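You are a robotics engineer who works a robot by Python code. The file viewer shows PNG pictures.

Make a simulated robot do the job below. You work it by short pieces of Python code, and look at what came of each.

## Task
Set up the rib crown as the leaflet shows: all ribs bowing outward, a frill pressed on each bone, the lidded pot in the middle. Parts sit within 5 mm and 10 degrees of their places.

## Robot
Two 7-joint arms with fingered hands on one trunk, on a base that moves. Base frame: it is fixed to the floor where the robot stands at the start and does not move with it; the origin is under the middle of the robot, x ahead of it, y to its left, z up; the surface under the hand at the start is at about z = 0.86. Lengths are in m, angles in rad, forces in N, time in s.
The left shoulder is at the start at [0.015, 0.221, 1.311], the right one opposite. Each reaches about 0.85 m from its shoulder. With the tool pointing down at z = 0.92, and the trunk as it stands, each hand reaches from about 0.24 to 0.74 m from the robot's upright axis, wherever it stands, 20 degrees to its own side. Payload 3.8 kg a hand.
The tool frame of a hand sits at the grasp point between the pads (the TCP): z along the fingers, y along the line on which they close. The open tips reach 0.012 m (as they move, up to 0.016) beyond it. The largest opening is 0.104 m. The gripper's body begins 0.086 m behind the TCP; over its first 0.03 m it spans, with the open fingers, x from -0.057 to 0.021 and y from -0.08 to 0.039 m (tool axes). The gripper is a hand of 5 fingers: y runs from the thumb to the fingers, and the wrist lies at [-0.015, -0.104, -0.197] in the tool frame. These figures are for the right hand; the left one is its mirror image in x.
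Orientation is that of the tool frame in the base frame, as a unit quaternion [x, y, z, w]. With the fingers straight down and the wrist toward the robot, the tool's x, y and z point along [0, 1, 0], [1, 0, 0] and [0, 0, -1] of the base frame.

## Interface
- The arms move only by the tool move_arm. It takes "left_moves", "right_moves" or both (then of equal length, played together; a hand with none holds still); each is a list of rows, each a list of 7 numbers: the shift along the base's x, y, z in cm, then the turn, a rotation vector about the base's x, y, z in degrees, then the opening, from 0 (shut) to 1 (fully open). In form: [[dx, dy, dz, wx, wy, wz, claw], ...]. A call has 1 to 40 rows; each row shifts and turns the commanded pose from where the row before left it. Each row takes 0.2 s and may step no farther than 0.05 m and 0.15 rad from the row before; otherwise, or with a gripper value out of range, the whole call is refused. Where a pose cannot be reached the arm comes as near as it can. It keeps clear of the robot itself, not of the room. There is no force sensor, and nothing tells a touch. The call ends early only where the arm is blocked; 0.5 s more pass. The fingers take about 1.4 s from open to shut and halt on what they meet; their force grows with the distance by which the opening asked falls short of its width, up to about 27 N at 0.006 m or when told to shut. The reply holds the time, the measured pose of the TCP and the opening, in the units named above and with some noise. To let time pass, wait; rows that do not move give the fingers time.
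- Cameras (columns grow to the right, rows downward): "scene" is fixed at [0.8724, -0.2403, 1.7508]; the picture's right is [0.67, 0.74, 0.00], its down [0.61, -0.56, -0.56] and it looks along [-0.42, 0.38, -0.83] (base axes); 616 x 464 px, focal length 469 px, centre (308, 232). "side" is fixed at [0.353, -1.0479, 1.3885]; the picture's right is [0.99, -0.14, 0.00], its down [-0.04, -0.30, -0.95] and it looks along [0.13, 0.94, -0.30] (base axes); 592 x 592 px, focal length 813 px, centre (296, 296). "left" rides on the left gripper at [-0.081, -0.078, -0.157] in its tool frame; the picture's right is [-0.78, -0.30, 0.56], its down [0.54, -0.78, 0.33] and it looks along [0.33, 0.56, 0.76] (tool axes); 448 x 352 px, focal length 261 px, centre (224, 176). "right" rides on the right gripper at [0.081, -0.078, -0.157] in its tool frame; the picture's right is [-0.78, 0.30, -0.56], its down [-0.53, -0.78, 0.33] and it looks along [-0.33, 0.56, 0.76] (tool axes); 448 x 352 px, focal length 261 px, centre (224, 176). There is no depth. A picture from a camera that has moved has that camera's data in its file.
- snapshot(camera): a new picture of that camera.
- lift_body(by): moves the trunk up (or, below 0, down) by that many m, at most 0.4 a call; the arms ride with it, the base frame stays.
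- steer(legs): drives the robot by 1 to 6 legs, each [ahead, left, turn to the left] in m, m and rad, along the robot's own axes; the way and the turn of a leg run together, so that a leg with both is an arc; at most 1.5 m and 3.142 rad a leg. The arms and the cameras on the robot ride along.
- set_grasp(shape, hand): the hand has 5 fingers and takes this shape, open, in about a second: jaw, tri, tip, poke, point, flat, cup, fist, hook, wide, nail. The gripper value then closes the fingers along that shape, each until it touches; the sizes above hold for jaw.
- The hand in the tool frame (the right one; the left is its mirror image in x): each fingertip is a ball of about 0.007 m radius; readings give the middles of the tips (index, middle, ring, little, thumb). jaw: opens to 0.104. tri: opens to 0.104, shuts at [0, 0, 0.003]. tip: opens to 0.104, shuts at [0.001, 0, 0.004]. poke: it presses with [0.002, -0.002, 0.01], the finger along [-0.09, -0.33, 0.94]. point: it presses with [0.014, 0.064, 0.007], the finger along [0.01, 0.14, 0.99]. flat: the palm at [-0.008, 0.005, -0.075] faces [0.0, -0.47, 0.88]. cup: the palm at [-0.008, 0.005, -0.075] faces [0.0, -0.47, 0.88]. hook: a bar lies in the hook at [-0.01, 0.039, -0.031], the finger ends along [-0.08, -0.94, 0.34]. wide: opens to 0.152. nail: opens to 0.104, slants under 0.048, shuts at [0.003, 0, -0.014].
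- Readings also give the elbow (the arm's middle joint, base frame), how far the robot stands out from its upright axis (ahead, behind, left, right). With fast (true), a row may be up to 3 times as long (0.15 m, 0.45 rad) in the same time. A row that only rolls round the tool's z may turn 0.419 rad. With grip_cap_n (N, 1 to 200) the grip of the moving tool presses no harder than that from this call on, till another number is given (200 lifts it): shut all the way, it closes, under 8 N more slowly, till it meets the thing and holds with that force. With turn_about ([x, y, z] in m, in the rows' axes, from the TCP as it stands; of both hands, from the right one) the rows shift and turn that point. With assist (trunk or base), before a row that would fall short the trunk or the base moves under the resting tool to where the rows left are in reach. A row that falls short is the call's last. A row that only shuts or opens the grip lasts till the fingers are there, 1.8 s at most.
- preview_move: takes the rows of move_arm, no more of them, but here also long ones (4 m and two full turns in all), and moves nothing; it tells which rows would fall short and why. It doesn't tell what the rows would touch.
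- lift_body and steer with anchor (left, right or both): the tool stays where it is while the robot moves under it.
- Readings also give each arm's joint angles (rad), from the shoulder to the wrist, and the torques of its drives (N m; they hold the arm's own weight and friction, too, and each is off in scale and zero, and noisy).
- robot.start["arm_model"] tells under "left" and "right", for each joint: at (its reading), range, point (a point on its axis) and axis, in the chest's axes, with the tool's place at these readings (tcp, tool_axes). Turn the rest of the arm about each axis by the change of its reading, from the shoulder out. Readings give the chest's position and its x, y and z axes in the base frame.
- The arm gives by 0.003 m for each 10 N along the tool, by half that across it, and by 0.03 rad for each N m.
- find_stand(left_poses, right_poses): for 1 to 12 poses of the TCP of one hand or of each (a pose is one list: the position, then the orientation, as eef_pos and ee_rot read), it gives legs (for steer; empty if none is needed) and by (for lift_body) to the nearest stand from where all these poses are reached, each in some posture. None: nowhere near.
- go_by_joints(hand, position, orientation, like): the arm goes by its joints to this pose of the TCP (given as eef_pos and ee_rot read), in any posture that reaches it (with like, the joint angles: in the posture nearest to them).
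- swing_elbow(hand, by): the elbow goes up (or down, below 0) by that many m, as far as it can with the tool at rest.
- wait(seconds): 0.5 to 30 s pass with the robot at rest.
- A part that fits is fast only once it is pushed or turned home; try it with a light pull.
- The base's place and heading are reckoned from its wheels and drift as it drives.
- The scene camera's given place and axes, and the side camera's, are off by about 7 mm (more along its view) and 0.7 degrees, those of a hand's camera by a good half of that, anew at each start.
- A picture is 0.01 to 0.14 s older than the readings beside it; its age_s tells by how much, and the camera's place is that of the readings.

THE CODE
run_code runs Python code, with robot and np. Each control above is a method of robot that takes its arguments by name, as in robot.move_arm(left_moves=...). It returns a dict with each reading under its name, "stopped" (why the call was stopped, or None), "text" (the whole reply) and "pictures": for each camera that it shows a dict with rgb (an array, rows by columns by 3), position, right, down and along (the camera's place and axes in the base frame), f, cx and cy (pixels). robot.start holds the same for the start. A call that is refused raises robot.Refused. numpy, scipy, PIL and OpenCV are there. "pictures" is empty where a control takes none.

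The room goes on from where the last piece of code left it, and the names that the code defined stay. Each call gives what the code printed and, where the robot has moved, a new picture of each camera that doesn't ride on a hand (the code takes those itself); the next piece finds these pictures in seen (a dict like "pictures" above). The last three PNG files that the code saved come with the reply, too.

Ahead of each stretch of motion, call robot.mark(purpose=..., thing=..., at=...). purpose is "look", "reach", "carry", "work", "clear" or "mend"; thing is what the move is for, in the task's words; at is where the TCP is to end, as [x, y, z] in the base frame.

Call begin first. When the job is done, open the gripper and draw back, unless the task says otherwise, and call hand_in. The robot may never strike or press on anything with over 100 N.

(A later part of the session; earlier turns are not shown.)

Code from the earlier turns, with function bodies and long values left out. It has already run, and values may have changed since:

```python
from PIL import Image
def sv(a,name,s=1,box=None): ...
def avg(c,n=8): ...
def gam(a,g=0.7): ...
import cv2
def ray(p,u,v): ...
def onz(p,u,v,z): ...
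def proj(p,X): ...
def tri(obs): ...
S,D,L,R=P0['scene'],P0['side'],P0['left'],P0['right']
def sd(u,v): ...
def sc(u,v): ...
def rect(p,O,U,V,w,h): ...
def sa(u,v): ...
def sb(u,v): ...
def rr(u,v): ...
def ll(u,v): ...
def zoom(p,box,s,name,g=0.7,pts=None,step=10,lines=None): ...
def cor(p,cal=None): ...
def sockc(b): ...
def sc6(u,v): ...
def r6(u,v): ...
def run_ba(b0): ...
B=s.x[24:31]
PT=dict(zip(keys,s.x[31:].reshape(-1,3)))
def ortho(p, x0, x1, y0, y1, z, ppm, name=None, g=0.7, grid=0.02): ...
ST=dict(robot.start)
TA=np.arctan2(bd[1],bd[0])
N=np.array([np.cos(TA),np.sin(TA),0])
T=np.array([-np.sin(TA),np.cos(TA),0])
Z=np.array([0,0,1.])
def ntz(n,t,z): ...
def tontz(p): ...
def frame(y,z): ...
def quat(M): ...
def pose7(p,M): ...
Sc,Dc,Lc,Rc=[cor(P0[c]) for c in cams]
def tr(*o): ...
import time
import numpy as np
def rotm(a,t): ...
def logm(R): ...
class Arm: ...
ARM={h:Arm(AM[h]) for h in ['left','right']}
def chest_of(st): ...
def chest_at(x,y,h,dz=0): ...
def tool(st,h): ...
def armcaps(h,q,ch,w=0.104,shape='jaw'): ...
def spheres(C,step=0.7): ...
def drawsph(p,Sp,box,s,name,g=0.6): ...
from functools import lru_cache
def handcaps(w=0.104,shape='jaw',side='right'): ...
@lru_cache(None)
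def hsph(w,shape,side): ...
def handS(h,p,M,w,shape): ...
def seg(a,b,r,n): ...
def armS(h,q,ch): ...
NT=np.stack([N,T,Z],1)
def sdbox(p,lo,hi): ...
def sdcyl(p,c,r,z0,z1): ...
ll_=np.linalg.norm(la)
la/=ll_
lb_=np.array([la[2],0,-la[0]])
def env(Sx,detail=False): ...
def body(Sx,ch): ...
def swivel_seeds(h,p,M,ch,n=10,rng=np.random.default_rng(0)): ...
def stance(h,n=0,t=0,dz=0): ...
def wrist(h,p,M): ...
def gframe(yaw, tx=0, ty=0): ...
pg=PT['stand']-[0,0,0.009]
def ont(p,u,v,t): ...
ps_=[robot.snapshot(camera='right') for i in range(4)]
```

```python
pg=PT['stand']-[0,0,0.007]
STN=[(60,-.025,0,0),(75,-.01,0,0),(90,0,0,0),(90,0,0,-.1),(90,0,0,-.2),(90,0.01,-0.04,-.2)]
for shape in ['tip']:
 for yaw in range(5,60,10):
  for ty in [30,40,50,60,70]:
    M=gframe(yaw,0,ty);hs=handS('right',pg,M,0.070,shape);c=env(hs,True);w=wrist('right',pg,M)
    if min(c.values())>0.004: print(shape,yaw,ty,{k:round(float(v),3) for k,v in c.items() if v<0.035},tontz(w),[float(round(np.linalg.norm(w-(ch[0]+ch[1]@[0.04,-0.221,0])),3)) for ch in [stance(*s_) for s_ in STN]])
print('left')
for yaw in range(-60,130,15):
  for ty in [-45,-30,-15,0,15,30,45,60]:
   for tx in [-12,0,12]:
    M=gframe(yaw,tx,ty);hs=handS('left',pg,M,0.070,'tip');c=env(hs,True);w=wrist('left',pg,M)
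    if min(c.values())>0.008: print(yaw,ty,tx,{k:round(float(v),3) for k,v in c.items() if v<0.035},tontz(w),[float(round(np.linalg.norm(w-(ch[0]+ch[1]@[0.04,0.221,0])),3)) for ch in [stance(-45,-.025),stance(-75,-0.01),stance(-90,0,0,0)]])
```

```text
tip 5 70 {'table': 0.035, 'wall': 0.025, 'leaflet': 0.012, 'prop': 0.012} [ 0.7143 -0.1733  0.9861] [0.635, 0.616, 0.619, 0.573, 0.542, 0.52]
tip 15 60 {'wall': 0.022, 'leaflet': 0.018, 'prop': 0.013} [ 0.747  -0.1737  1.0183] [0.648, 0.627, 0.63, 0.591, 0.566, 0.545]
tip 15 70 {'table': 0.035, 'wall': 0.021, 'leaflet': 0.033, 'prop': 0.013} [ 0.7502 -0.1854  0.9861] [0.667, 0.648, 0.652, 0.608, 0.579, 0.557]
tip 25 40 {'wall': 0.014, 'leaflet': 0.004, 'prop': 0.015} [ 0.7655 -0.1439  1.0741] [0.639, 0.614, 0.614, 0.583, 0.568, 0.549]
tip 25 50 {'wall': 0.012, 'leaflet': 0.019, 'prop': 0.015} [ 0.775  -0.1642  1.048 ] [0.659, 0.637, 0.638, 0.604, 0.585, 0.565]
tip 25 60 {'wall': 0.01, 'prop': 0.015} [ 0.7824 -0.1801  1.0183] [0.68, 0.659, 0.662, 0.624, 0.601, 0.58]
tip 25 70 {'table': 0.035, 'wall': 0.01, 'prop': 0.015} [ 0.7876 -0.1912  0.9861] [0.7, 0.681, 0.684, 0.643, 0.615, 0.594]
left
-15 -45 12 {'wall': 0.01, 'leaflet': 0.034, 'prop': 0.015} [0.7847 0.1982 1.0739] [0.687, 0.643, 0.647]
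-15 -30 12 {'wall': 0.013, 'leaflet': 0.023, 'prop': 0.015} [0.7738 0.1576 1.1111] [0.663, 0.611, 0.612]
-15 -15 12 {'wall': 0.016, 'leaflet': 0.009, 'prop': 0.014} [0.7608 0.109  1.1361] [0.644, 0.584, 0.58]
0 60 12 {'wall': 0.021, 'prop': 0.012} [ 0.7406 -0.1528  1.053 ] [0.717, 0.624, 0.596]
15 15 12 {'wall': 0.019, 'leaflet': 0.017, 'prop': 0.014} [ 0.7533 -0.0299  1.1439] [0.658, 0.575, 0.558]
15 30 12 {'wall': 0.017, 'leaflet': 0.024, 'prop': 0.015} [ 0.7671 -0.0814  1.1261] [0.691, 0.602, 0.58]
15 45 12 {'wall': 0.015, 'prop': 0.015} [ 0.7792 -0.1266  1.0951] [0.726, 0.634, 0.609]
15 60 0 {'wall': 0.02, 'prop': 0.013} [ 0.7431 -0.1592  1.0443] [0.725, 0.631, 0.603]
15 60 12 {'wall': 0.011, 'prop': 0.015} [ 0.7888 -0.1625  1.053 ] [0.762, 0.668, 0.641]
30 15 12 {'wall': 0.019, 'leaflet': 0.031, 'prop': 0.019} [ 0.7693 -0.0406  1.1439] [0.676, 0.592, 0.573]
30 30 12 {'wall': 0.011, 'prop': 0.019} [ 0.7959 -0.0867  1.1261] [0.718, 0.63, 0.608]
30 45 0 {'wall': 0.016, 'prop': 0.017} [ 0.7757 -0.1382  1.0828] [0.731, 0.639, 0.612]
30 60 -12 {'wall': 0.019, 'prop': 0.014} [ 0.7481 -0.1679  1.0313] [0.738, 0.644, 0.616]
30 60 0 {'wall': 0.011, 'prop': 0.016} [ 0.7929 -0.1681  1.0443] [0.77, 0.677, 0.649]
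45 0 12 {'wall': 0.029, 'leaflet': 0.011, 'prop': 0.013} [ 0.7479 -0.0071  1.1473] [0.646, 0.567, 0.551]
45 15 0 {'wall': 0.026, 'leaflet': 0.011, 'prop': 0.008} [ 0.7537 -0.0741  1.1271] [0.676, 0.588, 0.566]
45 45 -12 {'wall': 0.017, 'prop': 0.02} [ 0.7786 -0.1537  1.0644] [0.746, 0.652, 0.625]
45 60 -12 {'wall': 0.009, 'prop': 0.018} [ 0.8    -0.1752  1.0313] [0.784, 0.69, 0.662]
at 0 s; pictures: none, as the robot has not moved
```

```python
def env(Sx,detail=False):
    p=Sx[:,:3]@NT;r=Sx[:,3]
    q=p-[0.558,0,0.86];ql=np.stack([q@la,q[:,1],q@lb_],1)
    d={'table':sdbox(p,[0.172,-0.364,0.78],[0.867,1.2,0.858]),'wall':0.883-p[:,0],'leaflet':sdbox(ql,[0,-0.119,-0.002],[ll_,0.304,0.006]),
       'prop':np.maximum(np.maximum(sdbox(p,[0.56,-0.036,0.86],[0.74,0.23,1.08]),-(ql[:,2])),(p[:,0]-0.739+0.274*(p[:,2]-0.859))*0.964),'pig':sdbox(p,[0.5,0.42,0.86],[0.85,0.8,1.13]),'kit':sdbox(p,[0.17,0.39,0.86],[0.42,0.9,0.93]),
       'bench':sdbox(p,[0.1,-1.2,0.5],[0.88,-0.39,0.86])}
    d={k:float((v-r).min()) for k,v in d.items()}
    return d if detail else min(d.values())
def rd(d,th=0.04): return {k:round(v,3) for k,v in d.items() if v<th}
for h in ['right','left']:
  out=[]
  for yaw in range(-30,120,5):
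    for ty in range(-40,45,5):
      for tx in [-6,0,6]:
        M=gframe(yaw,tx,ty);c=env(handS(h,pg,M,0.070,'tri'))
        if c>0.008: out.append((c,yaw,ty,tx,wrist(h,pg,M)))
  out.sort(key=lambda a:-a[0])
  for c,yaw,ty,tx,w in out[:25]:
    sg=1 if h=='left' else -1
    print(h,round(c,3),yaw,ty,tx,tontz(w),[float(round(np.linalg.norm(w-(ch[0]+ch[1]@[0.04,sg*0.221,0])),3)) for ch in [stance(-sg*70,-.015),stance(-sg*85,0),stance(-sg*90,0,0,-.1)]])
```

```text
right 0.023 -30 -25 6 [0.7666 0.1312 1.1267] [0.628, 0.591, 0.564]
right 0.022 115 -40 -6 [ 0.7568 -0.1327  1.0842] [0.607, 0.595, 0.57]
right 0.021 -30 -40 0 [0.7689 0.1776 1.0934] [0.656, 0.616, 0.583]
right 0.021 115 -15 -6 [ 0.824  -0.1014  1.1155] [0.657, 0.64, 0.621]
right 0.021 -25 -30 6 [0.7646 0.1428 1.1195] [0.632, 0.594, 0.566]
right 0.021 -25 -35 6 [0.7713 0.1572 1.1109] [0.646, 0.607, 0.577]
right 0.02 -30 -35 0 [0.7617 0.1651 1.1029] [0.642, 0.603, 0.571]
right 0.02 -30 -30 6 [0.7749 0.1456 1.1195] [0.642, 0.604, 0.576]
right 0.02 115 -35 -6 [ 0.7692 -0.1269  1.093 ] [0.615, 0.602, 0.578]
right 0.019 -20 -40 6 [0.7651 0.1683 1.101 ] [0.647, 0.608, 0.576]
right 0.019 -25 -40 0 [0.7558 0.1741 1.0934] [0.644, 0.604, 0.57]
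right 0.019 -25 -40 6 [0.7777 0.1709 1.101 ] [0.659, 0.62, 0.588]
right 0.018 115 -20 -6 [ 0.8097 -0.108   1.1119] [0.645, 0.629, 0.609]
right 0.018 115 -30 -6 [ 0.7821 -0.1209  1.1006] [0.624, 0.61, 0.588]
right 0.018 115 -25 -6 [ 0.7957 -0.1146  1.1069] [0.634, 0.619, 0.598]
right 0.017 -30 -35 6 [0.7829 0.1594 1.1109] [0.657, 0.618, 0.589]
right 0.017 -20 -35 6 [0.7599 0.1541 1.1109] [0.634, 0.596, 0.565]
right 0.016 -30 -20 6 [0.758  0.1163 1.1324] [0.614, 0.578, 0.552]
right 0.016 -30 -40 -6 [0.7477 0.1809 1.0842] [0.642, 0.602, 0.567]
right 0.015 110 -10 -6 [ 0.8279 -0.0973  1.1177] [0.66, 0.643, 0.624]
right 0.015 -30 -40 6 [0.7904 0.1725 1.101 ] [0.671, 0.632, 0.601]
right 0.015 115 -10 -6 [ 0.8385 -0.0946  1.1177] [0.67, 0.653, 0.634]
right 0.014 -25 -25 6 [0.7575 0.1277 1.1267] [0.619, 0.582, 0.555]
right 0.013 20 40 6 [ 0.773  -0.1388  1.0817] [0.624, 0.612, 0.587]
right 0.013 115 -10 0 [ 0.8282 -0.0773  1.1295] [0.656, 0.637, 0.619]
left 0.024 35 20 6 [ 0.7661 -0.0686  1.1324] [0.61, 0.578, 0.553]
left 0.024 40 35 -6 [ 0.7668 -0.1264  1.093 ] [0.638, 0.601, 0.569]
left 0.023 35 40 -6 [ 0.7615 -0.1339  1.0842] [0.638, 0.602, 0.568]
left 0.023 40 25 0 [ 0.7666 -0.095   1.1178] [0.621, 0.587, 0.559]
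left 0.023 30 25 6 [ 0.7666 -0.0801  1.1267] [0.614, 0.581, 0.556]
left 0.022 40 15 6 [ 0.7631 -0.0579  1.1366] [0.603, 0.572, 0.549]
left 0.022 45 30 -6 [ 0.77   -0.1187  1.1006] [0.636, 0.6, 0.569]
left 0.022 35 30 0 [ 0.7653 -0.1045  1.111 ] [0.624, 0.589, 0.56]
left 0.021 30 40 0 [ 0.7689 -0.1265  1.0934] [0.639, 0.603, 0.571]
left 0.021 40 30 0 [ 0.7768 -0.1071  1.111 ] [0.635, 0.6, 0.572]
left 0.021 45 20 0 [ 0.7656 -0.086   1.1232] [0.616, 0.582, 0.556]
left 0.021 25 30 6 [ 0.7646 -0.0917  1.1195] [0.617, 0.584, 0.556]
left 0.021 35 25 6 [ 0.7759 -0.0827  1.1267] [0.624, 0.591, 0.565]
left 0.021 25 35 6 [ 0.7713 -0.1061  1.1109] [0.63, 0.595, 0.567]
left 0.021 35 35 0 [ 0.774  -0.1169  1.1029] [0.638, 0.603, 0.573]
left 0.02 40 40 -6 [ 0.7755 -0.1368  1.0842] [0.651, 0.615, 0.582]
left 0.02 30 35 0 [ 0.7617 -0.114   1.1029] [0.626, 0.591, 0.56]
left 0.02 30 30 6 [ 0.7749 -0.0945  1.1195] [0.628, 0.594, 0.567]
left 0.019 40 20 6 [ 0.7744 -0.0714  1.1324] [0.618, 0.586, 0.562]
left 0.019 25 40 0 [ 0.7558 -0.123   1.0934] [0.627, 0.591, 0.558]
left 0.019 20 40 6 [ 0.7651 -0.1172  1.101 ] [0.631, 0.595, 0.564]
left 0.019 45 10 6 [ 0.7578 -0.0483  1.1392] [0.596, 0.565, 0.543]
left 0.019 25 40 6 [ 0.7777 -0.1198  1.101 ] [0.643, 0.607, 0.577]
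left 0.018 35 40 0 [ 0.7823 -0.1288  1.0934] [0.652, 0.616, 0.585]
left 0.017 30 40 -6 [ 0.7477 -0.1298  1.0842] [0.625, 0.588, 0.554]
at 0 s; pictures: none, as the robot has not moved
```

```python
def family(h,p,M,ch,n=24,seed=0):
    return swivel_seeds(h,p,M,ch,n,np.random.default_rng(seed))
def jm(h,q): return float(np.minimum(q-ARM[h].rg[:,0],ARM[h].rg[:,1]-q).min())
out=[]
for yaw in range(105,165,5):
    for ty in range(-45,5,5):
      for tx in [-6,0,6]:
        M=gframe(yaw,tx,ty);c=env(handS('right',pg,M,0.070,'tri'))
        if c>0.018: out.append((c,yaw,ty,tx,wrist('right',pg,M)))
out.sort(key=lambda a:-a[0])
for c,yaw,ty,tx,w in out[:25]:
    print(round(c,3),yaw,ty,tx,tontz(w),[float(round(np.linalg.norm(w-(ch[0]+ch[1]@[0.04,-0.221,0])),3)) for ch in [stance(70,-.015),stance(85,0),stance(90,0,0,-.1),stance(85,0,-0.04,-.1)]])
for h,g,st in [('right',(120,-3,-32),(85,0,-0.03,-0.1)),('right',(125,0,-30),(85,0,-0.03,-0.1)),('right',(120,-4,-35),(85,0,-0.03,0)),('left',(40,4,20),(-85,0,0,0)),('left',(35,0,32),(-85,0,-0.03,0))]:
    M=gframe(*g);ch=stance(*st);print(h,g,st,rd(env(handS(h,pg,M,0.07,'tri'),True)))
    F_=family(h,pg,M,ch)
    F_.sort(key=lambda q:-env(armS(h,q,ch)))
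    for q in F_[::max(1,len(F_)//6)]:
        print('  ',np.round(q,2),rd(env(armS(h,q,ch),True)),round(jm(h,q),2),tontz(ARM[h].fk(q,ch)[2][3]))
```

```text
0.036 125 -30 -6 [ 0.8079 -0.1221  1.1006] [0.648, 0.634, 0.612, 0.602]
0.035 130 -25 0 [ 0.8154 -0.0993  1.1178] [0.648, 0.631, 0.612, 0.604]
0.033 130 -30 0 [ 0.8032 -0.1095  1.111 ] [0.639, 0.624, 0.603, 0.594]
0.033 135 -20 6 [ 0.8205 -0.0734  1.1324] [0.648, 0.629, 0.611, 0.605]
0.033 125 -25 -6 [ 0.8201 -0.1135  1.1069] [0.657, 0.641, 0.621, 0.611]
0.032 130 -30 -6 [ 0.8207 -0.121   1.1006] [0.66, 0.645, 0.624, 0.614]
0.032 130 -35 -6 [ 0.8097 -0.1302  1.093 ] [0.653, 0.639, 0.617, 0.606]
0.032 120 -30 -6 [ 0.795  -0.122   1.1006] [0.636, 0.622, 0.6, 0.589]
0.032 135 -25 6 [ 0.8083 -0.0855  1.1267] [0.638, 0.62, 0.602, 0.594]
0.032 135 -30 0 [ 0.815  -0.1088  1.111 ] [0.65, 0.635, 0.615, 0.605]
0.032 125 -35 -6 [ 0.7961 -0.1303  1.093 ] [0.64, 0.627, 0.604, 0.593]
0.031 120 -20 -6 [ 0.8213 -0.1068  1.1119] [0.656, 0.64, 0.62, 0.611]
0.031 120 -25 -6 [ 0.8079 -0.1146  1.1069] [0.645, 0.63, 0.61, 0.6]
0.031 140 -25 6 [ 0.818  -0.0846  1.1267] [0.647, 0.629, 0.611, 0.604]
0.03 135 -30 6 [ 0.7965 -0.0973  1.1195] [0.629, 0.613, 0.593, 0.585]
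0.03 135 -35 -6 [ 0.8233 -0.1289  1.093 ] [0.666, 0.652, 0.63, 0.619]
0.03 135 -35 0 [ 0.8042 -0.1196  1.1029] [0.644, 0.629, 0.608, 0.597]
0.03 120 -35 -6 [ 0.7826 -0.1292  1.093 ] [0.627, 0.614, 0.591, 0.579]
0.029 135 -40 -6 [ 0.8137 -0.1385  1.0842] [0.661, 0.648, 0.625, 0.613]
0.029 140 -35 0 [ 0.8169 -0.1188  1.1029] [0.655, 0.641, 0.62, 0.61]
0.029 130 -35 0 [ 0.7916 -0.1192  1.1029] [0.632, 0.617, 0.596, 0.585]
0.029 130 -40 -6 [ 0.7993 -0.1389  1.0842] [0.647, 0.635, 0.611, 0.599]
0.029 140 -30 6 [ 0.8073 -0.0973  1.1195] [0.64, 0.623, 0.604, 0.595]
0.028 145 -30 6 [ 0.818  -0.0963  1.1195] [0.65, 0.633, 0.614, 0.606]
0.027 135 -45 -6 [ 0.8046 -0.1475  1.0743] [0.657, 0.645, 0.621, 0.607]
right (120, -3, -32) (85, 0, -0.03, -0.1) {'leaflet': 0.023, 'prop': 0.031}
   [ 0.27  1.91 -1.78  0.97 -2.27 -1.22 -2.9 ] {'leaflet': 0.006} 0.1 [ 0.5038 -0.0829  1.2755]
   [ 0.39  1.92 -1.82  0.97 -2.36 -1.19 -2.87] {'leaflet': 0.005} 0.13 [ 0.502  -0.0933  1.2745]
   [ 1.49  2.09 -1.97  0.97 -0.3   1.09  0.72] {'leaflet': -0.002} 0.47 [ 0.477  -0.1798  1.2102]
   [-1.11  0.94  1.28  0.97 -0.97  1.26  0.96] {'leaflet': -0.003} 0.04 [ 0.4622 -0.1874  1.1388]
   [-0.46  0.87  1.51  0.97  1.39 -1.61 -2.11] {'leaflet': -0.017} 0.39 [ 0.4557 -0.13    1.0607]
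   [-0.34  0.86  1.55  0.97  1.25 -1.68 -2.12] {'leaflet': -0.023} 0.33 [ 0.4567 -0.1137  1.0529]
   [-0.1   0.87  1.64  0.97 -2.18  1.8   0.96] {'leaflet': -0.027, 'prop': 0.039} 0.21 [ 0.4604 -0.0782  1.045 ]
right (125, 0, -30) (85, 0, -0.03, -0.1) {'leaflet': 0.027, 'prop': 0.033}
   [ 0.24  1.89 -1.74  0.91 -2.36 -1.25 -2.86] {'leaflet': 0.014} 0.14 [ 0.5054 -0.0789  1.2713]
   [2.03 1.22 1.87 0.91 1.65 1.6  0.15] {'leaflet': 0.006} 0.41 [0.5106 0.0105 1.2345]
   [ 1.44  2.04 -1.96  0.91  2.83 -1.15 -2.44] {'leaflet': -0.001} 0.03 [ 0.4842 -0.1662  1.2149]
   [ 1.9   2.12 -1.9   0.91  2.29 -1.27 -2.25] {'leaflet': -0.009} 0.44 [ 0.4733 -0.1779  1.1612]
   [1.38 1.12 1.96 0.91 2.19 1.82 0.23] {'leaflet': -0.014, 'prop': 0.032} 0.19 [0.5043 0.0374 1.178 ]
   [1.15 1.08 1.95 0.91 2.43 1.9  0.3 ] {'leaflet': -0.024, 'prop': 0.021} 0.11 [0.4999 0.0383 1.1522]
   [0.83 1.02 1.9  0.91 2.81 1.97 0.44] {'leaflet': -0.027, 'prop': 0.006} 0.04 [0.492  0.0278 1.1147]
right (120, -4, -35) (85, 0, -0.03, 0) {'leaflet': 0.028, 'prop': 0.028}
   [ 0.31  1.58 -2.04  0.71  1.17  1.28  0.09] {'leaflet': 0.002} 0.52 [ 0.5122 -0.0664  1.2831]
   [1.98 1.56 2.54 0.71 1.21 1.29 0.09] {'leaflet': 0.002} 0.03 [ 0.5124 -0.0637  1.2825]
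   [ 2.05  2.04 -2.47  0.71  2.83 -1.1  -2.64] {'leaflet': -0.004} 0.03 [ 0.4809 -0.152   1.2377]
   [ 2.16  2.1  -2.36  0.71 -0.55  1.14  0.58] {'leaflet': -0.004} 0.21 [ 0.4741 -0.1557  1.2215]
   [-0.58  0.88  1.17  0.71 -1.33  1.33  0.73] {'leaflet': -0.01} 0.57 [ 0.4559 -0.1391  1.1672]
   [0.81 1.13 2.53 0.71 2.39 1.67 0.18] {'leaflet': -0.018} 0.04 [0.4977 0.0008 1.2171]
   [0.6  1.02 2.32 0.71 2.8  1.74 0.29] {'leaflet': -0.023, 'prop': 0.032} 0.06 [ 0.4855 -0.001   1.1863]
   [0.66 1.05 2.38 0.71 2.69 1.73 0.26] {'leaflet': -0.023, 'prop': 0.035} 0.18 [0.4891 0.0009 1.1948]
   [-0.21  0.82  1.54  0.71  1.15 -1.56 -2.43] {'leaflet': -0.024} 0.45 [ 0.452  -0.0936  1.1379]
left (40, 4, 20) (-85, 0, 0, 0) {'wall': 0.024, 'leaflet': 0.025}
   [ 1.9   1.12  2.45  0.93  2.76 -0.76  1.17] {'leaflet': 0.011} 0.1 [ 0.5014 -0.0822  1.3225]
   [-1.12  1.96 -0.65  0.93 -0.59  0.79 -1.89] {'leaflet': 0.008} 0.03 [ 0.5057 -0.0656  1.3284]
   [-0.71  1.16  0.67  0.93  0.73 -1.49  1.3 ] {'leaflet': 0.003} 0.45 [0.4909 0.0779 1.2195]
   [-0.26  1.71 -0.89  0.93 -1.33  1.03 -1.69] {'leaflet': 0.001} 0.85 [0.5146 0.0076 1.3228]
   [-0.1   1.7  -1.    0.93  1.75 -1.05  1.46] {'leaflet': 0.001} 0.87 [0.5146 0.0135 1.32  ]
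   [ 0.15  1.68 -1.19  0.93 -1.45  1.08 -1.68] {'leaflet': 0.001} 0.88 [0.5144 0.0204 1.3165]
   [ 0.35  1.67 -1.35  0.93 -1.5   1.1  -1.67] {'leaflet': 0.001} 0.89 [0.5142 0.0249 1.3138]
   [ 0.62  0.69  1.56  0.93 -1.19 -1.31  0.56] {'leaflet': -0.013} 0.7 [ 0.4395 -0.0934  1.1403]
   [ 0.39  0.71  1.38  0.93  2.27  1.44 -2.5 ] {'leaflet': -0.016, 'prop': 0.029} 0.5 [ 0.4395 -0.0557  1.1234]
left (35, 0, 32) (-85, 0, -0.03, 0) {'wall': 0.022, 'leaflet': 0.026, 'prop': 0.038}
   [-1.12  1.81 -0.36  0.85  2.01 -0.99  1.29] {'leaflet': 0.006} 0.03 [ 0.5123 -0.0637  1.3094]
   [-0.75  1.66 -0.4   0.85 -1.48  1.13 -1.81] {'leaflet': 0.005} 0.4 [ 0.5147 -0.0286  1.3013]
   [-0.02  1.6  -1.    0.85  1.52 -1.19  1.34] {'leaflet': 0.004} 0.81 [ 0.5143 -0.0149  1.2943]
   [ 0.03  1.6  -1.04  0.85  1.51 -1.19  1.34] {'leaflet': 0.004} 0.81 [ 0.5143 -0.0145  1.2941]
   [ 0.34  1.6  -1.33  0.85 -1.65  1.2  -1.81] {'leaflet': 0.004} 0.81 [ 0.5141 -0.0126  1.293 ]
   [ 0.62  1.6  -1.6   0.85  1.47 -1.2   1.33] {'leaflet': 0.004} 0.8 [ 0.514  -0.0111  1.292 ]
   [-0.71  1.26  0.43  0.85 -2.34  1.46 -1.93] {'leaflet': -0.009} 0.44 [0.4991 0.0315 1.2339]
   [ 0.3   0.73  1.29  0.85  2.25  1.44 -2.57] {'leaflet': -0.022, 'prop': 0.039} 0.44 [ 0.4423 -0.0684  1.1219]
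at 0 s; pictures: none, as the robot has not moved
```

```python
def ik_swivel(h,p,M,ch,psis):
    # elbow / wrist geometry only: returns arm spheres for each swivel
    sg=1 if h=='left' else -1
    s=ch[0]+ch[1]@[0.04,sg*0.221,0];w=wrist(h,p,M);d=np.linalg.norm(w-s)
    if d>0.603 or d<0.23: return []
    a,b=0.2935,0.3293;u=(w-s)/d;x=(a*a-b*b+d*d)/(2*d);r=np.sqrt(a*a-x*x)
    dn=-Z+u*u[2];dn/=np.linalg.norm(dn);sd_=np.cross(u,dn)*(-sg);ax=M@[0,0.6,0.8];out=[]
    for ps in psis:
        e=s+u*x+r*(np.cos(ps)*dn+np.sin(ps)*sd_);f=(w-e)/b
        if f@ax<np.cos(1.9): continue
        m=np.cross(f,ax);m/=np.linalg.norm(m)
        out.append((ps,np.vstack([seg(s,e,0.04,5),seg(e,e,0.07,1),seg(e,w,0.025,16),seg(w-m*0.04,w+m*0.04,0.027,5)])))
    return out
t0=time.time();out=[]
stc=PT['stand']
for h,stl in [('right',[(80,0,-0.035,-0.15),(70,-0.015,-0.045,-0.05)]),('left',[(-100,0,-0.035,-0.15),(-80,0,-0.035,-0.15),(-85,0,0,0.07)])]:
 for yaw in range(-40,170,10):
  for ty in range(-70,75,10):
   for tx in [-8,0,8]:
    M=gframe(yaw,tx,ty);hs=handS(h,pg,M,0.070,'tip');c=env(hs)
    if c<0.012: continue
    for st in stl:
        r=[(env(a),ps) for ps,a in ik_swivel(h,pg,M,stance(*st),np.radians(np.arange(-180,180,30)))]
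        if r:
            ca,ps=max(r);ok=[int(round(np.degrees(p_))) for c_,p_ in r if c_>0.012]
            if ca>0.015: out.append((min(c,ca),h,yaw,tx,ty,st,round(c,3),round(ca,3),ok))
out.sort(key=lambda a:-a[0])
for o in out[:50]: print(o[1:])
print(time.time()-t0)
```

```text
('left', 0, 8, 70, (-100, 0, -0.035, -0.15), 0.026, 0.038, [-180, 30, 60, 90, 120, 150])
('left', 0, 8, 70, (-80, 0, -0.035, -0.15), 0.026, 0.033, [30, 60, 90, 120, 150])
('right', 20, -8, 70, (80, 0, -0.035, -0.15), 0.025, 0.057, [-180, -150, -120, -90, -60, -30])
('left', 10, 0, 70, (-100, 0, -0.035, -0.15), 0.025, 0.042, [-180, 30, 60, 90, 120, 150])
('left', 10, 0, 70, (-80, 0, -0.035, -0.15), 0.025, 0.036, [30, 60, 90, 120, 150])
('left', 20, -8, 60, (-100, 0, -0.035, -0.15), 0.024, 0.03, [90, 120, 150])
('left', 20, -8, 60, (-80, 0, -0.035, -0.15), 0.024, 0.023, [60, 90, 120, 150])
('left', 10, -8, 70, (-100, 0, -0.035, -0.15), 0.023, 0.024, [90, 120, 150])
('left', 10, -8, 70, (-80, 0, -0.035, -0.15), 0.023, 0.024, [90, 120, 150])
('left', 20, -8, 70, (-100, 0, -0.035, -0.15), 0.023, 0.05, [-180, 0, 30, 60, 90, 120, 150])
('left', 20, -8, 70, (-80, 0, -0.035, -0.15), 0.023, 0.039, [30, 60, 90, 120, 150])
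('left', 10, 0, 60, (-100, 0, -0.035, -0.15), 0.025, 0.023, [120, 150])
('right', 10, 0, 70, (80, 0, -0.035, -0.15), 0.023, 0.053, [-180, -150, -120, -90, -60, -30])
('left', 30, -8, 50, (-100, 0, -0.035, -0.15), 0.022, 0.024, [30, 60, 90, 120, 150])
('right', 10, 8, 60, (80, 0, -0.035, -0.15), 0.022, 0.047, [-180, -150, -120, -90, -60, -30])
('left', 10, 8, 60, (-100, 0, -0.035, -0.15), 0.022, 0.032, [30, 60, 90, 120, 150])
('left', 10, 8, 60, (-80, 0, -0.035, -0.15), 0.022, 0.025, [60, 90, 120, 150])
('right', 0, 8, 70, (80, 0, -0.035, -0.15), 0.021, 0.05, [-180, -150, -120, -90, -60, -30])
('right', 0, 8, 70, (70, -0.015, -0.045, -0.05), 0.021, 0.043, [-180, -150, -120, -90, -60, -30, 0, 150])
('left', 10, 8, 70, (-100, 0, -0.035, -0.15), 0.021, 0.053, [-180, 30, 60, 90, 120, 150])
('left', 10, 8, 70, (-80, 0, -0.035, -0.15), 0.021, 0.038, [30, 60, 90, 120, 150])
('left', 20, 0, 60, (-100, 0, -0.035, -0.15), 0.021, 0.039, [30, 60, 90, 120, 150])
('left', 20, 0, 60, (-80, 0, -0.035, -0.15), 0.021, 0.029, [60, 90, 120, 150])
('right', 130, -8, -50, (80, 0, -0.035, -0.15), 0.021, 0.029, [-150, -120, -90, -60, -30])
('right', 10, 8, 70, (80, 0, -0.035, -0.15), 0.021, 0.056, [-180, -150, -120, -90, -60, -30])
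('right', 140, 0, -50, (80, 0, -0.035, -0.15), 0.021, 0.022, [-120, -90, -60])
('left', 30, -8, 60, (-100, 0, -0.035, -0.15), 0.021, 0.045, [-180, 30, 60, 90, 120, 150])
('left', 30, -8, 60, (-80, 0, -0.035, -0.15), 0.021, 0.032, [30, 60, 90, 120, 150])
('left', 20, 0, 70, (-100, 0, -0.035, -0.15), 0.021, 0.055, [-180, 0, 30, 60, 90, 120, 150])
('left', 20, 0, 70, (-80, 0, -0.035, -0.15), 0.021, 0.038, [30, 60, 90, 120, 150])
('left', 30, -8, 70, (-100, 0, -0.035, -0.15), 0.02, 0.056, [-180, 0, 30, 60, 90, 120, 150])
('left', 30, -8, 70, (-80, 0, -0.035, -0.15), 0.02, 0.037, [30, 60, 90, 120, 150])
('right', 20, 0, 60, (80, 0, -0.035, -0.15), 0.019, 0.049, [-180, -150, -120, -90, -60, -30])
('left', 30, -8, 50, (-80, 0, -0.035, -0.15), 0.022, 0.019, [60, 90, 120])
('right', 20, 0, 70, (80, 0, -0.035, -0.15), 0.019, 0.055, [-180, -150, -120, -90, -60, -30])
('left', 0, 0, 70, (-80, 0, -0.035, -0.15), 0.022, 0.018, [120])
('right', 10, 8, 50, (80, 0, -0.035, -0.15), 0.018, 0.026, [-150, -120, -90, -60, -30])
('right', 10, 8, 50, (70, -0.015, -0.045, -0.05), 0.018, 0.024, [-150, -120, -90, -60, -30])
('left', 20, 8, 50, (-100, 0, -0.035, -0.15), 0.017, 0.021, [60, 90, 120])
('left', 10, 0, 60, (-80, 0, -0.035, -0.15), 0.025, 0.017, [120])
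('right', 130, 8, -20, (80, 0, -0.035, -0.15), 0.017, 0.022, [-180, -150, 150])
('left', 30, 0, 50, (-100, 0, -0.035, -0.15), 0.017, 0.027, [30, 60, 90, 120, 150])
('left', 40, -8, 50, (-100, 0, -0.035, -0.15), 0.017, 0.033, [30, 60, 90, 120, 150])
('left', 40, -8, 50, (-80, 0, -0.035, -0.15), 0.017, 0.018, [60, 90, 120])
('left', 40, -8, 40, (-100, 0, -0.035, -0.15), 0.023, 0.017, [60, 90, 120])
('right', 150, 8, -50, (80, 0, -0.035, -0.15), 0.02, 0.017, [-120, -90, -60])
('right', 30, -8, 60, (80, 0, -0.035, -0.15), 0.016, 0.051, [-180, -150, -120, -90, -60, -30])
('left', 0, 0, 70, (-100, 0, -0.035, -0.15), 0.022, 0.016, [120])
('left', 40, 8, 10, (-100, 0, -0.035, -0.15), 0.019, 0.016, [150])
('right', 30, -8, 70, (80, 0, -0.035, -0.15), 0.016, 0.053, [-180, -150, -120, -90, -60, -30])
3.088080644607544
at 0 s; pictures: none, as the robot has not moved
```

```python
robot.mark(purpose='reach',thing='ribs',at=list(ST['left_eef_pos']))
r=robot.set_grasp(shape='tri',hand='left');print(r['text'])
ST.update({k:v for k,v in r.items() if k!='pictures'})
def shot(c,n=6):
    p=avg(c,n);p['cam']=c;return p
pl=shot('left');pd=shot('side');psn=shot('scene')
Sp=handS('left',*tool(ST,'left'),0.104,'tri')
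zoom(pl,(0,100,300,352),4,'a.png');zoom(psn,(340,0,460,120),8,'b.png')
drawsph(cor(psn),Sp,(340,0,460,120),8,'c.png')
```

```text
t: 0.9
left_eef_pos: [0.4305, 0.376, 1.1922]
left_ee_rot: [0.707, 0.708, 0.0, 0.0]
left_grip_width: 0.1023
left_shape: tri
left_fingertips: [[-0.0077, 0.0587, 0.0028], [0.0083, 0.0592, 0.004], [0.0253, -0.0082, -0.0502], [0.0354, -0.0104, -0.0551], [-0.0003, -0.0593, 0.0023]]
left_joint angles: [0.272, 1.134, 0.215, 2.094, 1.121, -1.599, 0.384]
left_joint torques: [8.72, 9.71, 6.84, 1.2, -0.3, 0.74, -0.08]
left_elbow: [0.0706, 0.4869, 1.2036]
right_eef_pos: [0.4957, 0.0446, 1.1922]
right_ee_rot: [0.707, 0.707, 0.0, -0.001]
right_grip_width: 0.1036
right_shape: jaw
right_fingertips: [[0.0062, 0.0579, 0.0019], [-0.011, 0.0589, 0.0037], [-0.028, 0.0597, -0.0003], [-0.0428, 0.0574, -0.0192], [-0.0003, -0.0589, 0.0023]]
right_joint angles: [1.381, 0.232, -1.131, 1.682, -2.388, 1.778, -1.972]
right_joint torques: [14.88, -0.09, 4.98, 1.53, -0.53, -0.12, 0.03]
right_elbow: [0.3009, -0.2613, 1.2634]
trunk travel left (down, up): [-0.381, 0.075]
robot x, y, heading: [0.0009, 0.0007, 0.002]
stands out: [0.571, 0.316, 0.564, 0.329]
chest position: [-0.025, 0.0004, 1.3106]
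chest axes: [[0.9999, 0.0, -0.0164], [0.0, 1.0, -0.0001], [0.0164, 0.0001, 0.9999]]
at 1 s; pictures: scene, side, a.png, b.png, c.png
```

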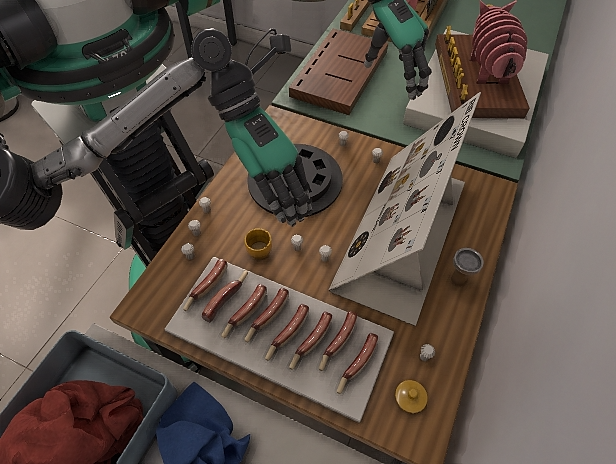

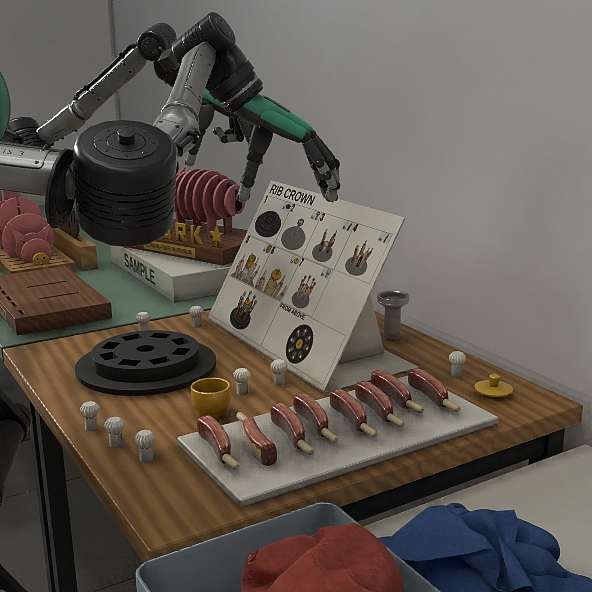

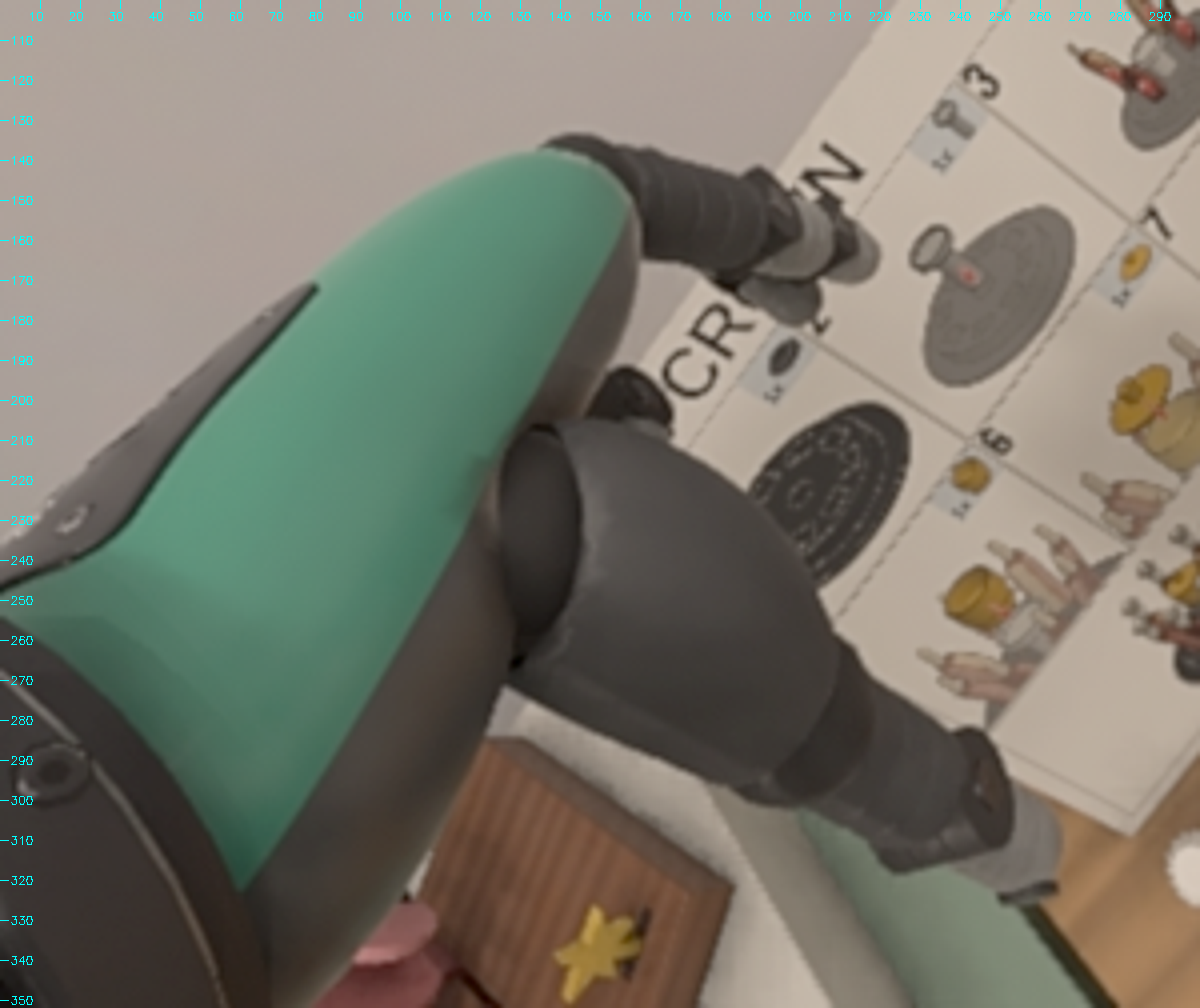

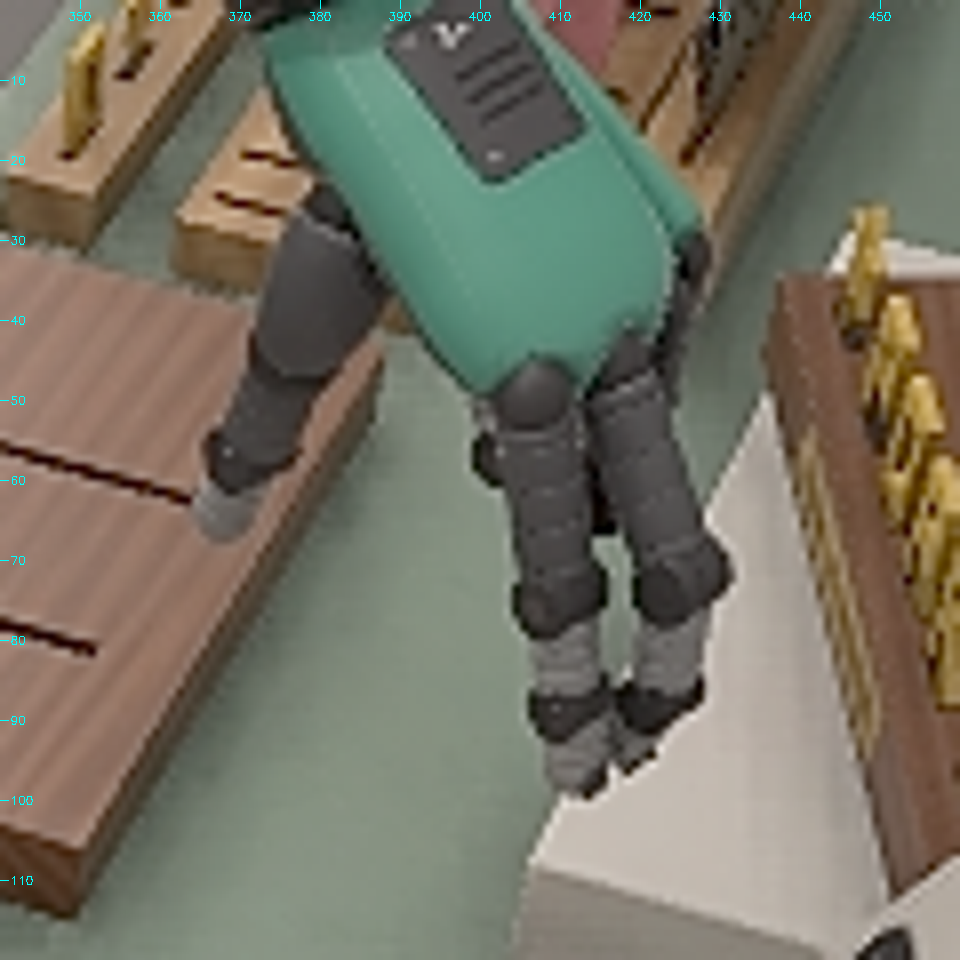

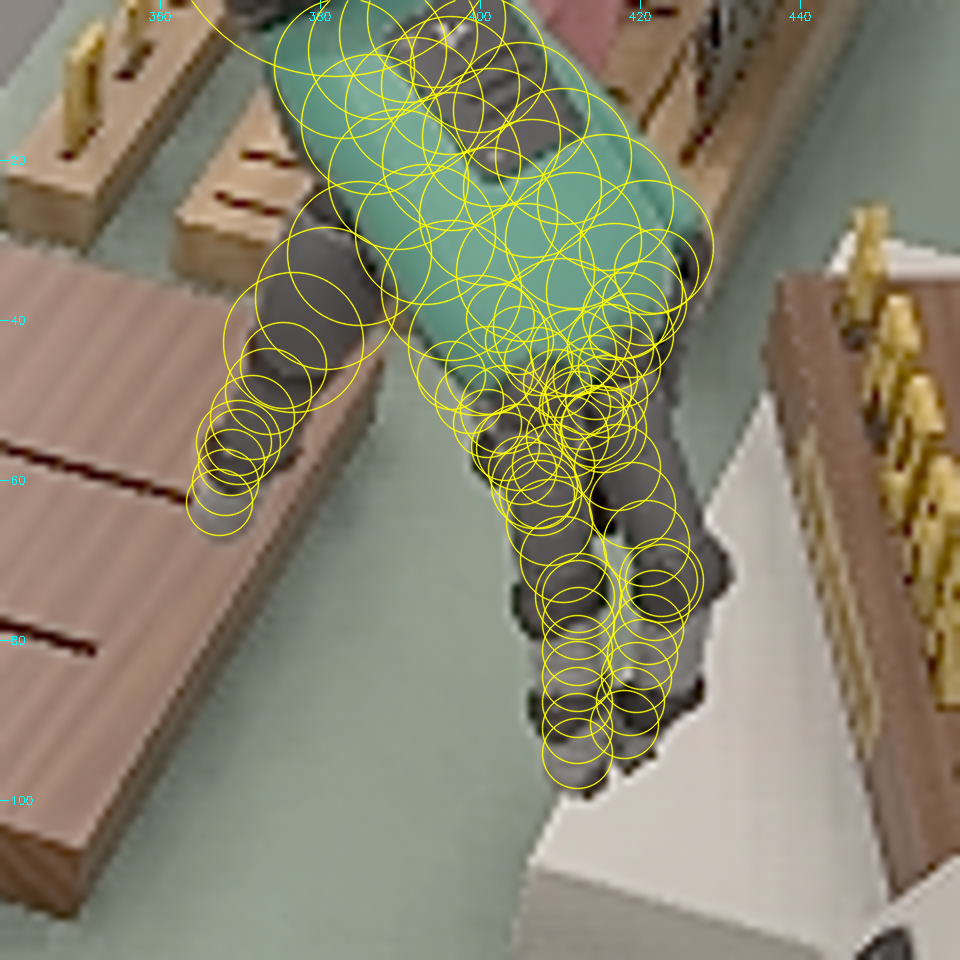

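```python
def handcaps(w=0.104,shape='jaw',side='right'):
    o=w/2+0.007;k=(o-0.007)/0.052
    C=[]
    C+=[((0,-o,0.002),(0.002,-0.016-0.038*k,-0.016),0.008),((0.002,-0.016-0.038*k,-0.016),(0.004,-0.024-0.018*k,-0.045),0.010),((0.004,-0.024-0.016*k,-0.052),(0.003,-0.026,-0.08),0.016)]
    mcp=[(0.012,0.022,-0.078),(-0.009,0.028,-0.076),(-0.029,0.025,-0.075),(-0.047,0.018,-0.075)]
    tipx={'jaw':[(0.006,0.003),(-0.011,0.004),(-0.028,0),(-0.043,-0.016)],'tri':[(0.008,0.003),(-0.008,0.004),(-0.025,0),(-0.036,0)],'tip':[(0.001,0.003),(-0.008,0.004),(-0.025,0),(-0.036,0)]}[shape]
    na={'jaw':4,'tri':2,'tip':1}[shape]
    for i in range(4):
        m=np.array(mcp[i]);x,z=tipx[i]
        if i<na:
            pip=np.array([(m[0]+x)/2,0.031+0.032*k-(0.008 if i in(0,3) else 0),z-0.034-0.008*k])
            C+=[(m,pip,0.0095),(pip,(x,o,z),0.008)]
        else:
            zz=-0.031 if i<3 else -0.04
            pip=np.array([(m[0]+x)/2,0.018,zz]);dip=np.array([x,-0.004,zz-0.002])
            C+=[(m,pip,0.0095),(pip,dip,0.0085),(dip,(x,-0.009,zz-0.018),0.008)]
        C+=[(m+[0,-0.004,-0.004],(-0.015+(m[0]+0.017)*0.5,-0.04,-0.115),0.015)]
    C+=[((-0.015,-0.06,-0.138),(-0.015,-0.075,-0.158),0.037),((-0.015,-0.08,-0.165),(-0.015,-0.104,-0.197),0.03),((0.085,-0.085,-0.166),(0.085,-0.085,-0.166),0.024),((0.085,-0.085,-0.166),(0.0,-0.075,-0.16),0.009)]
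    sx=np.array([1 if side=='right' else -1,1,1])
    return [(np.array(a)*sx,np.array(b)*sx,r) for a,b,r in C]
hsph.cache_clear()
# socket overlay
Cs=sockc(B).reshape(8,4,3);L_=[np.vstack([c,c[:1]]) for c in Cs]
zoom(Dc,(70,320,225,400),10,'a.png',g=0.5,lines=L_)
zoom(Lc,(360,230,448,352),9,'b.png',g=0.5,lines=L_)
# rib aligned views
def ribview(p,O,a,o,z,name,ppm=8000):
    im=gam(rect(p,O*[1,1,0]+[0,0,z]+a*-0.145+o*-0.04,a*0.16,o*0.06,int(0.16*ppm),int(0.06*ppm))).copy()
    for i in range(-140,11,10):
        u=int((i/1000+0.145)*ppm);cv2.putText(im,str(i),(u-12,12),0,0.38,(0,255,255),1)
        for j in range(-40,21,10): cv2.circle(im,(u,int((j/1000+0.04)*ppm)),1,(0,255,255),-1)
    return im
ims=[ribview(Rc,PT['t1'],T,N,0.882,None),ribview(Rc,PT['t3'],-T,-N,0.882,None),ribview(Sc,PT['t7'],-T,-N,0.882,None)]
Image.fromarray(np.vstack(ims)).save('c.png')
```

```text
at 1 s; pictures: a.png, b.png, c.png
```

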